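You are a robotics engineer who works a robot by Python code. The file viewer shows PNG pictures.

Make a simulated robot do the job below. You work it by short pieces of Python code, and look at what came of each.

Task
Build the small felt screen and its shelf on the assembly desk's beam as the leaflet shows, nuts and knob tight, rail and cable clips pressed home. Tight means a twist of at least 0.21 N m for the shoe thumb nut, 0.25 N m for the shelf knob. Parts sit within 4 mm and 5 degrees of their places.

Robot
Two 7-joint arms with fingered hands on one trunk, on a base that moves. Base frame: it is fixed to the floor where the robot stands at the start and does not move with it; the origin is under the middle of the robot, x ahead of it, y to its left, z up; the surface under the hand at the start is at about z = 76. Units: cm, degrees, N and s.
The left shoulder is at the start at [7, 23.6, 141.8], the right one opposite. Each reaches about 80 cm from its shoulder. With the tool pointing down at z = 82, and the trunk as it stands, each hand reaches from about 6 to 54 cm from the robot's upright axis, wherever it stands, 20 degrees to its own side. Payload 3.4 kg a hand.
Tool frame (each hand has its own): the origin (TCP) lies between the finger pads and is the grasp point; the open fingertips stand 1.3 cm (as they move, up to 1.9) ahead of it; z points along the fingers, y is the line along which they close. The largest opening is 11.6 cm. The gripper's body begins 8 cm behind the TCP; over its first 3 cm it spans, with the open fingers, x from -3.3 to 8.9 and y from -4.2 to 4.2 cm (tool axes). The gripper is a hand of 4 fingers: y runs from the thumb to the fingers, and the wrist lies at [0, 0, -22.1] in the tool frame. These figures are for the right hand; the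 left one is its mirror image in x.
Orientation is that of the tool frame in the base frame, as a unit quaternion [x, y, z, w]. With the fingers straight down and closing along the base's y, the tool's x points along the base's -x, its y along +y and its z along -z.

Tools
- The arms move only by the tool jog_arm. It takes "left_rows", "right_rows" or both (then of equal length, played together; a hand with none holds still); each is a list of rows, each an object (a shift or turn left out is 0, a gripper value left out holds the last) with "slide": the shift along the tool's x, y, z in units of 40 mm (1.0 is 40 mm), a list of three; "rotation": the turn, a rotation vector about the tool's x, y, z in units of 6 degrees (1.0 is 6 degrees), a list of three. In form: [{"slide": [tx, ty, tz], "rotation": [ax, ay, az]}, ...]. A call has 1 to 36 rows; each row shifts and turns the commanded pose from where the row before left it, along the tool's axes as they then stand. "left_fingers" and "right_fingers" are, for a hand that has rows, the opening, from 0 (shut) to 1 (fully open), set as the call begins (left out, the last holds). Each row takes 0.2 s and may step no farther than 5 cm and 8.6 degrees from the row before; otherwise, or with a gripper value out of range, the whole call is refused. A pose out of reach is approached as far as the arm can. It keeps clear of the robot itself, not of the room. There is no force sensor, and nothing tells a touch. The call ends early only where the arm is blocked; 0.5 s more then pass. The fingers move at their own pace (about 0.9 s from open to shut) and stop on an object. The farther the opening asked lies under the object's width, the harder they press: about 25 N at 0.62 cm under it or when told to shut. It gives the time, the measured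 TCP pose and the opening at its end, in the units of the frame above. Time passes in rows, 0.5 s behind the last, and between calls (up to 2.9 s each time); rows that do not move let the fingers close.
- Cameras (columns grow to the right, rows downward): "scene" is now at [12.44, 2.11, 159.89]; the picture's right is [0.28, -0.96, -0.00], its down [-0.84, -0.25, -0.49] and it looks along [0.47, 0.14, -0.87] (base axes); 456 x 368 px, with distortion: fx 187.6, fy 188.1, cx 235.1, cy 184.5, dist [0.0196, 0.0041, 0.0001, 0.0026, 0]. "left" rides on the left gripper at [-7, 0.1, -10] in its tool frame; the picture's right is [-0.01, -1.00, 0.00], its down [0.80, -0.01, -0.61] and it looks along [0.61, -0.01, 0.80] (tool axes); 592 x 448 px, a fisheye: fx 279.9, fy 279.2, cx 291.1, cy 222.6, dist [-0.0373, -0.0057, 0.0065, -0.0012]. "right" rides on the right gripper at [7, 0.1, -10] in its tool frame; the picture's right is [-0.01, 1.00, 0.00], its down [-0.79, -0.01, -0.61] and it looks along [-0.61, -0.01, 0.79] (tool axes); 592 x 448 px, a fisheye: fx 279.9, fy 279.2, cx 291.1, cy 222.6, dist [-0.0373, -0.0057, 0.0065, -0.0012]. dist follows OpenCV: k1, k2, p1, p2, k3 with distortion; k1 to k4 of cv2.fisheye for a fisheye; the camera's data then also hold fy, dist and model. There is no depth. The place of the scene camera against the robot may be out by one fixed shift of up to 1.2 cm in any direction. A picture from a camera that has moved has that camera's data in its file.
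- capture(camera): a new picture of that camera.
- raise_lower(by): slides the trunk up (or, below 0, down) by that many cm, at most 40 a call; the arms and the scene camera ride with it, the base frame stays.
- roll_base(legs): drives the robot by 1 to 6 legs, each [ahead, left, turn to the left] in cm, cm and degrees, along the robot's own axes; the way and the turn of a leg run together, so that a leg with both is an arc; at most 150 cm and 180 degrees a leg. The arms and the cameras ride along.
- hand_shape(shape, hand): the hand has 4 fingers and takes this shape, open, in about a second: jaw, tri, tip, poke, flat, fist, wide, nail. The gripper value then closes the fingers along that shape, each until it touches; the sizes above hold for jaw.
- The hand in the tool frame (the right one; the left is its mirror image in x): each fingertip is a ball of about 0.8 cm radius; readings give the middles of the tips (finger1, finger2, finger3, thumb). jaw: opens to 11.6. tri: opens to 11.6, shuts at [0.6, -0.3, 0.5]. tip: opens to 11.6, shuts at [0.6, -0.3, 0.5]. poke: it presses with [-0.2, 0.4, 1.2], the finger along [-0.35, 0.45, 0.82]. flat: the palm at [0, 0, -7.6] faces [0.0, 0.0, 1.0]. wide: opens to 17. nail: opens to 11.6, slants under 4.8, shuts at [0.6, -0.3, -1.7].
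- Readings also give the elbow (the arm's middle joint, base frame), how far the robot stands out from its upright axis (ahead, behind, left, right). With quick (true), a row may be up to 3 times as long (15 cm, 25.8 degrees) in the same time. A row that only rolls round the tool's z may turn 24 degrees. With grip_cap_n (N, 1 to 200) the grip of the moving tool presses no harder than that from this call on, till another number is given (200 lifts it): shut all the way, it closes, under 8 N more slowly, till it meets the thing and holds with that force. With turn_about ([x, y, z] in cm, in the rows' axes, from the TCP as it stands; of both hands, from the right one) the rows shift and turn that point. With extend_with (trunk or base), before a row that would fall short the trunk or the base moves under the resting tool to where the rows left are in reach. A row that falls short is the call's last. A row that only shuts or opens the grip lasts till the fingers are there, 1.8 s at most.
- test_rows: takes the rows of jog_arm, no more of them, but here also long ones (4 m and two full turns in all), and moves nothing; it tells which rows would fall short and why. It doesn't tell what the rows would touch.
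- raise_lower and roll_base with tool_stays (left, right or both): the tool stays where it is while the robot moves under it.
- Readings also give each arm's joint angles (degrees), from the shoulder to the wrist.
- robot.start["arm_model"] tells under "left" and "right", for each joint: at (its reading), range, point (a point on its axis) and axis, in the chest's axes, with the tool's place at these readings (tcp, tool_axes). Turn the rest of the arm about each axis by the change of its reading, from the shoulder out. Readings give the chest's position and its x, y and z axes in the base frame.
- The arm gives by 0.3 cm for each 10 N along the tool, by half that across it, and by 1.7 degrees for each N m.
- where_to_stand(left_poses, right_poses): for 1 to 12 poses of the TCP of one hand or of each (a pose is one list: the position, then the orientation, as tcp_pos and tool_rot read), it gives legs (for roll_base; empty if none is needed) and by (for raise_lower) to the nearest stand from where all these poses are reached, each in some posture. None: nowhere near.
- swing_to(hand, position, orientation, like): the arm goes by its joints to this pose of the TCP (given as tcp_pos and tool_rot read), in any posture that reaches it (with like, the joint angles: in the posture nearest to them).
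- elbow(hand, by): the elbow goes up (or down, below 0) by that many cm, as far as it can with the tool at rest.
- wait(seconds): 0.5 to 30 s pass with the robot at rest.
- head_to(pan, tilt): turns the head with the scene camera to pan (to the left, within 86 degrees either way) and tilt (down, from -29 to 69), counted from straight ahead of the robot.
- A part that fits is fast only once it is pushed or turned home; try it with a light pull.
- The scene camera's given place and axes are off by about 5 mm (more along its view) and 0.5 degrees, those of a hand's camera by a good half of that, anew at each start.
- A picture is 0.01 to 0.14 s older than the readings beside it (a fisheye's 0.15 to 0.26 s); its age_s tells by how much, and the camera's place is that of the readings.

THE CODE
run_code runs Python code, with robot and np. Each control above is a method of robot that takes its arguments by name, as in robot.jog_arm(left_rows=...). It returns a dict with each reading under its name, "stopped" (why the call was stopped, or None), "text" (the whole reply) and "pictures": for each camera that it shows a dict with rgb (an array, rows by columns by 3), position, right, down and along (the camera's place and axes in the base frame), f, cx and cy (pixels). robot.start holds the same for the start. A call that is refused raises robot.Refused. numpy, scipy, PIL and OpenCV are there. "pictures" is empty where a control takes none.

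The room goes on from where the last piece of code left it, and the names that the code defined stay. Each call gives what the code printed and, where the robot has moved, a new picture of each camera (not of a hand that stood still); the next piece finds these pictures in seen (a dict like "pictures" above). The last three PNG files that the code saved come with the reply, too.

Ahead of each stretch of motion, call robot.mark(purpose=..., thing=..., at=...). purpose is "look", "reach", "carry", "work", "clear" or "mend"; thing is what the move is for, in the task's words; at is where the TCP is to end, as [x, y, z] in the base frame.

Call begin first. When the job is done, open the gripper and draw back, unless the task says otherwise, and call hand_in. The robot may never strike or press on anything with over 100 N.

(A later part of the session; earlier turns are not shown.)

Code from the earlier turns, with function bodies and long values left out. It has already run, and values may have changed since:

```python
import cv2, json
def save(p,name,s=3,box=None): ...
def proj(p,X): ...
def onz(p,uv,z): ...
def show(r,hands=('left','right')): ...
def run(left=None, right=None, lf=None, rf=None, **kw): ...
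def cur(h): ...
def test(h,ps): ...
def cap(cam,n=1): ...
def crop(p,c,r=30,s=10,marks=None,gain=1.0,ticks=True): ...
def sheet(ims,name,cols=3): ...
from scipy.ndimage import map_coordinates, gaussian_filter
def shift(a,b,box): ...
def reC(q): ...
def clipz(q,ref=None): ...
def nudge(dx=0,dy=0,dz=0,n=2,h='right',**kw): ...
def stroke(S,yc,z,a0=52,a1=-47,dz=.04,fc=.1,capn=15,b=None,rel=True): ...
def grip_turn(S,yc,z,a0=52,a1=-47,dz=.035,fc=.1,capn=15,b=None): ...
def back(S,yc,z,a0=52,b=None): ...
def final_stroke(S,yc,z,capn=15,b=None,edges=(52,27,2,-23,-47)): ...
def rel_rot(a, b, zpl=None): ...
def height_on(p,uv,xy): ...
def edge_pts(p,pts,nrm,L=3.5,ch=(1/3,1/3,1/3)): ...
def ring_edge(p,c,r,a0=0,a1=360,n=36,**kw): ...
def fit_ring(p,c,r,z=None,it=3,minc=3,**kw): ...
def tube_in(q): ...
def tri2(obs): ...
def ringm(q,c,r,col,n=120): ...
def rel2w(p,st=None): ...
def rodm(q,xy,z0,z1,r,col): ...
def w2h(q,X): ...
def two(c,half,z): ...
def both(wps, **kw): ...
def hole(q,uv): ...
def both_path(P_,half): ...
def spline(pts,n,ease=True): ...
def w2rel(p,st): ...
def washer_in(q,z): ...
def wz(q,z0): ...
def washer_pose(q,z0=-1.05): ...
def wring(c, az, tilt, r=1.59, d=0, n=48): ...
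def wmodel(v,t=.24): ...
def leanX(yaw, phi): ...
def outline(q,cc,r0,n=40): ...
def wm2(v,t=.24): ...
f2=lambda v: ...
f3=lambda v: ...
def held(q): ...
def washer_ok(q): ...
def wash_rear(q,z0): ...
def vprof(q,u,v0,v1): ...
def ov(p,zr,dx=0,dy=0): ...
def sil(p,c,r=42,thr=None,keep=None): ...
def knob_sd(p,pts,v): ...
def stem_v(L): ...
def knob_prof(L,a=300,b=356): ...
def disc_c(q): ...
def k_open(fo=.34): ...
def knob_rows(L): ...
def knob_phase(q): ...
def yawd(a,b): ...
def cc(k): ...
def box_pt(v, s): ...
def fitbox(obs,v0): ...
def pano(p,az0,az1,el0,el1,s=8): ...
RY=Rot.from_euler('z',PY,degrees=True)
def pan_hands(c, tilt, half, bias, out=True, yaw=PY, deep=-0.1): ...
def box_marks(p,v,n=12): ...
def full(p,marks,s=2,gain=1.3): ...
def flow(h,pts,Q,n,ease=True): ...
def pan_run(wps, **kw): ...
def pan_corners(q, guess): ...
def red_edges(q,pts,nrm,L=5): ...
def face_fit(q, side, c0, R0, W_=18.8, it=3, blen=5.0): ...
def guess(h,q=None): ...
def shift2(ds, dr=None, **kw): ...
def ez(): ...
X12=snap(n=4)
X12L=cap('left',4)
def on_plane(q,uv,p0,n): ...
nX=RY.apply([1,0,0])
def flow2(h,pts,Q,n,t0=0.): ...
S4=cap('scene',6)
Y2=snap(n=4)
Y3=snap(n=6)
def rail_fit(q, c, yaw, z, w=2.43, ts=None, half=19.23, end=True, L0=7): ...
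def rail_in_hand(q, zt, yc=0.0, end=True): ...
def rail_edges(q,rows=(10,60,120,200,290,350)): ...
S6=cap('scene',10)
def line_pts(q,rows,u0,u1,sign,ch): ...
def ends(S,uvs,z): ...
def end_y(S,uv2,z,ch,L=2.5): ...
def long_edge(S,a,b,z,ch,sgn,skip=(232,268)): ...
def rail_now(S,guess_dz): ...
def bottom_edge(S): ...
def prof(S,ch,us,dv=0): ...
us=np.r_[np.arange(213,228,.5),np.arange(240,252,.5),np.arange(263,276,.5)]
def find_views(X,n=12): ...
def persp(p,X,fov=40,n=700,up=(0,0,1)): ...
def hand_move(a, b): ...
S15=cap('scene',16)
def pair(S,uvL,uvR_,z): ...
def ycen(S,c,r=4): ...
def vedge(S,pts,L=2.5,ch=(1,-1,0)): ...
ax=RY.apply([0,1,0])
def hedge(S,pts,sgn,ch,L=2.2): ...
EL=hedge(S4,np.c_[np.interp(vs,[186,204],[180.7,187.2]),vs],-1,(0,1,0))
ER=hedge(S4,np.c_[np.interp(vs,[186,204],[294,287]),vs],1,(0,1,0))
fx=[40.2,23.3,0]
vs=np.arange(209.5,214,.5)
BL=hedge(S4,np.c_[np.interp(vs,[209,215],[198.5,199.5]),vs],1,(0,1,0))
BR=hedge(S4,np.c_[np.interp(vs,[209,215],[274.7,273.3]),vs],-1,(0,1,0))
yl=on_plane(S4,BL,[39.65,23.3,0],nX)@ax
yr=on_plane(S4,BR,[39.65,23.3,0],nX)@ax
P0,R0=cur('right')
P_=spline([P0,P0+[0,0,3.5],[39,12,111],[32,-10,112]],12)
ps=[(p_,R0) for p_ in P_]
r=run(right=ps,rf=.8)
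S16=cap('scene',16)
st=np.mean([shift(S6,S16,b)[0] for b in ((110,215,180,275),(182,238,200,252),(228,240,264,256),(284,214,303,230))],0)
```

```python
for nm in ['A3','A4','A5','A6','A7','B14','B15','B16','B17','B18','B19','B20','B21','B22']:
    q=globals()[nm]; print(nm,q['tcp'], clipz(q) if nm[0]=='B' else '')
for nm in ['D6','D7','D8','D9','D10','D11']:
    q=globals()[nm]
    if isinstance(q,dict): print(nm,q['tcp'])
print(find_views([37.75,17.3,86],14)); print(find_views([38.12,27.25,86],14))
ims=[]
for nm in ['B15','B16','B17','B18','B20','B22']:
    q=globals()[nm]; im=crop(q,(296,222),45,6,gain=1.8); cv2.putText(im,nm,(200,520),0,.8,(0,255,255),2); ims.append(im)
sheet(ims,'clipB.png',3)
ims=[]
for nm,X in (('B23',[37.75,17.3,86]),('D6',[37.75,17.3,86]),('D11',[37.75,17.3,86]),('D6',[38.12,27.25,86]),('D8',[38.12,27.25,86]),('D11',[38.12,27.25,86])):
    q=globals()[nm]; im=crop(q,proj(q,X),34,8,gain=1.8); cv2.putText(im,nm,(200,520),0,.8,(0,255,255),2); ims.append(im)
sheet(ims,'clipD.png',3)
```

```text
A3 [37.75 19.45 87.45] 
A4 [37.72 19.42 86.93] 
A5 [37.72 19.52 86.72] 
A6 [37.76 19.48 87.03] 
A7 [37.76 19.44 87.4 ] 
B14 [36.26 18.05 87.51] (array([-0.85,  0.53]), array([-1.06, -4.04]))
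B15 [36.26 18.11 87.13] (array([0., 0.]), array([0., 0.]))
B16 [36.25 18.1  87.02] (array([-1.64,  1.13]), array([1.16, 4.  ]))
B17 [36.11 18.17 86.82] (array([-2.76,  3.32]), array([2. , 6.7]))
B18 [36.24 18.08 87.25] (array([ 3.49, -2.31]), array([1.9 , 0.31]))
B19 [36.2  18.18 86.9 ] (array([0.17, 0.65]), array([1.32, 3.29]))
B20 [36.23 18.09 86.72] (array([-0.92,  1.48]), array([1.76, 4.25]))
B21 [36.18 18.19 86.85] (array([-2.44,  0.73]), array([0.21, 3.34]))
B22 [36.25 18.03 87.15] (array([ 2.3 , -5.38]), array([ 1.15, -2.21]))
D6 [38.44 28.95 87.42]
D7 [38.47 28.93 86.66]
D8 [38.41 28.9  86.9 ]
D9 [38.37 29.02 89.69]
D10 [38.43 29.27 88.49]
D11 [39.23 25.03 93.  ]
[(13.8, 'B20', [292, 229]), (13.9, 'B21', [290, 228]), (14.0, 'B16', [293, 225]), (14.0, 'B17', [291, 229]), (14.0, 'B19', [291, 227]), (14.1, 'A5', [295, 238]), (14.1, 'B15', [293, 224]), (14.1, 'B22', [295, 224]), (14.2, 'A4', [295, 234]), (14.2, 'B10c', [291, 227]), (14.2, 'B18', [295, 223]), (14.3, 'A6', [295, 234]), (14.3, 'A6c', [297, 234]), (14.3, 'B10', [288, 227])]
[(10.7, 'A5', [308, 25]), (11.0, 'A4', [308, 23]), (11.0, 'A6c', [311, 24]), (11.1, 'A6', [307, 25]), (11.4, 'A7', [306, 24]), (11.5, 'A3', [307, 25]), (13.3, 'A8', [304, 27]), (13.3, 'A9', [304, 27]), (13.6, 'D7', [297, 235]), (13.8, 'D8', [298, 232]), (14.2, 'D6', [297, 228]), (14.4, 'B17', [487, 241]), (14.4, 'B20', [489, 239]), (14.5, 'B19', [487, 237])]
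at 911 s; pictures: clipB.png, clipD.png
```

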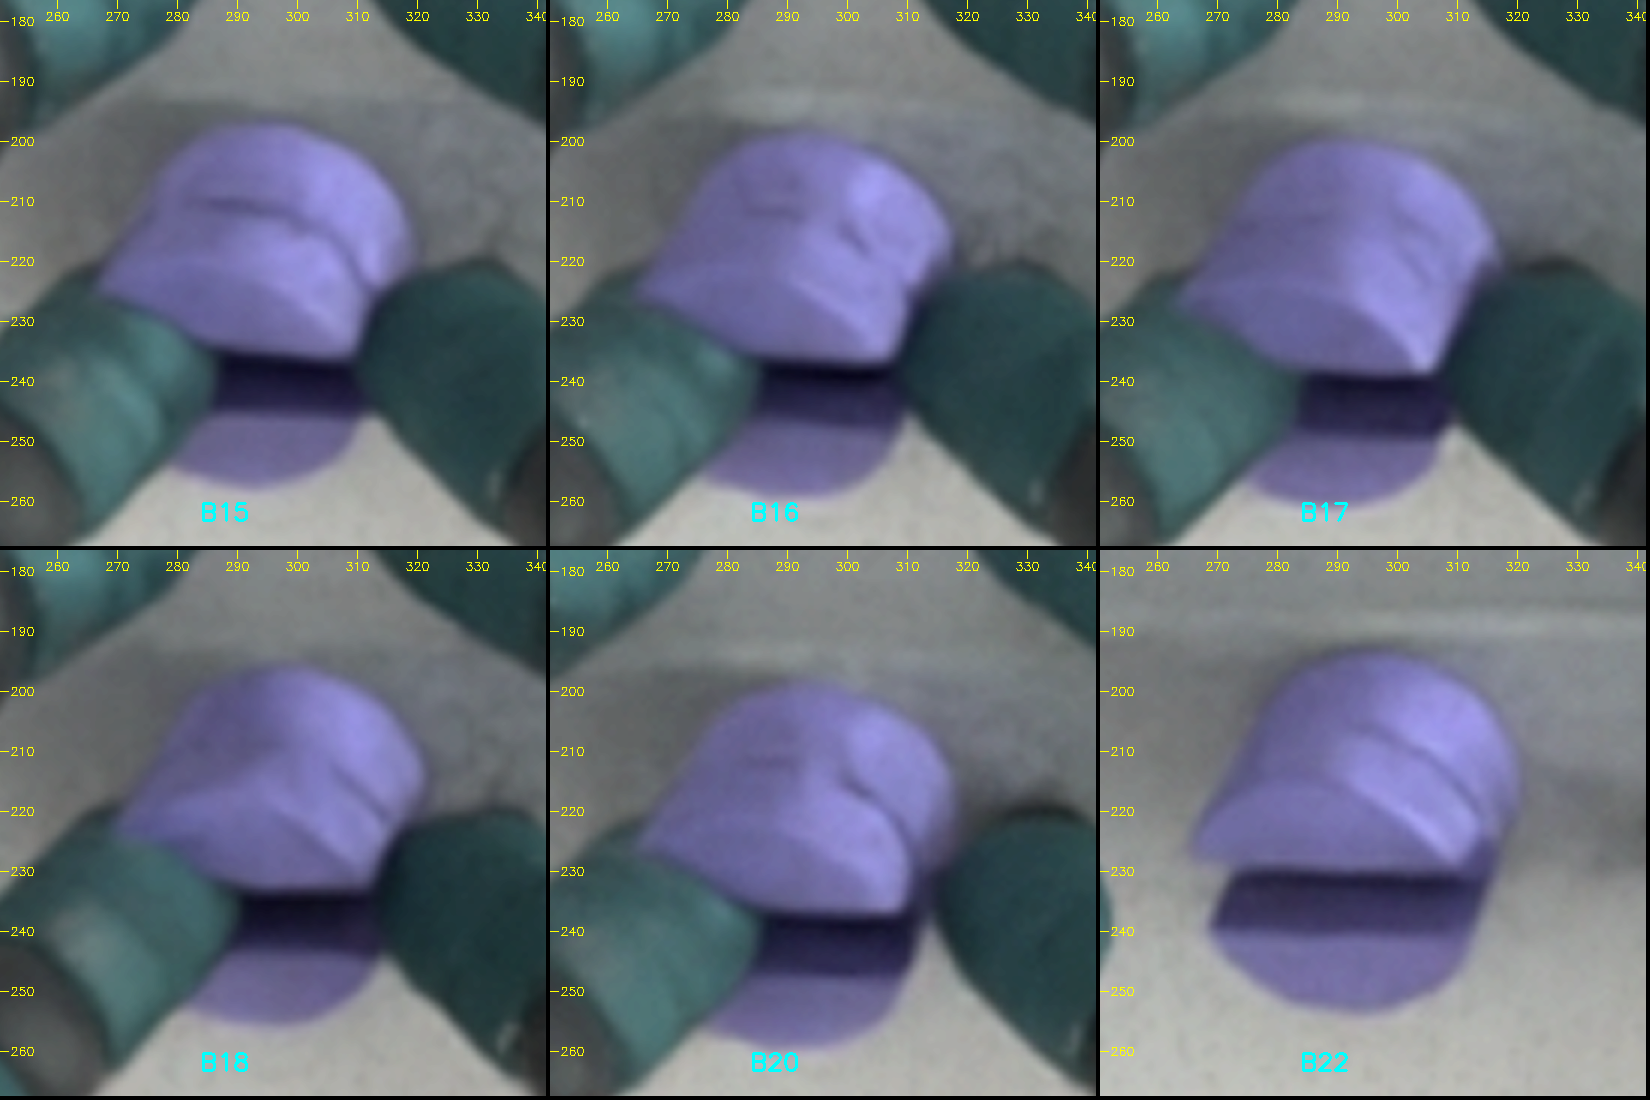

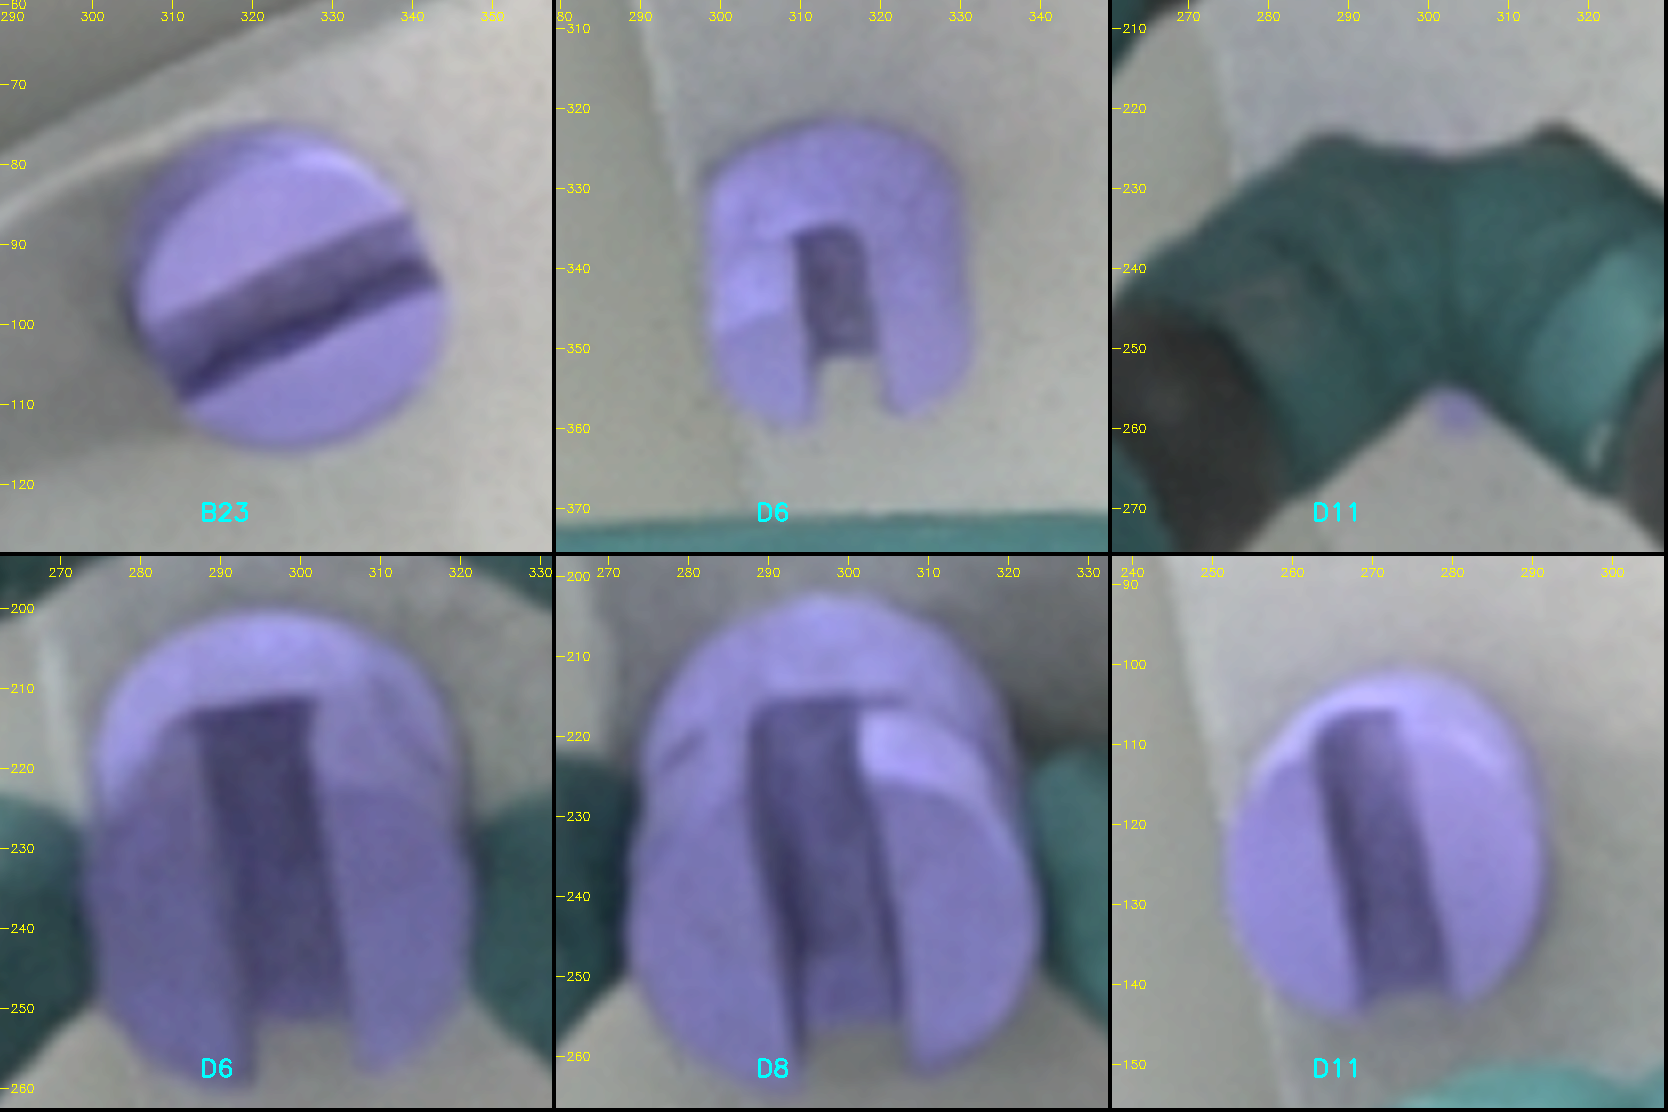

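Request:
hand_in()

```text
Handed in.
```

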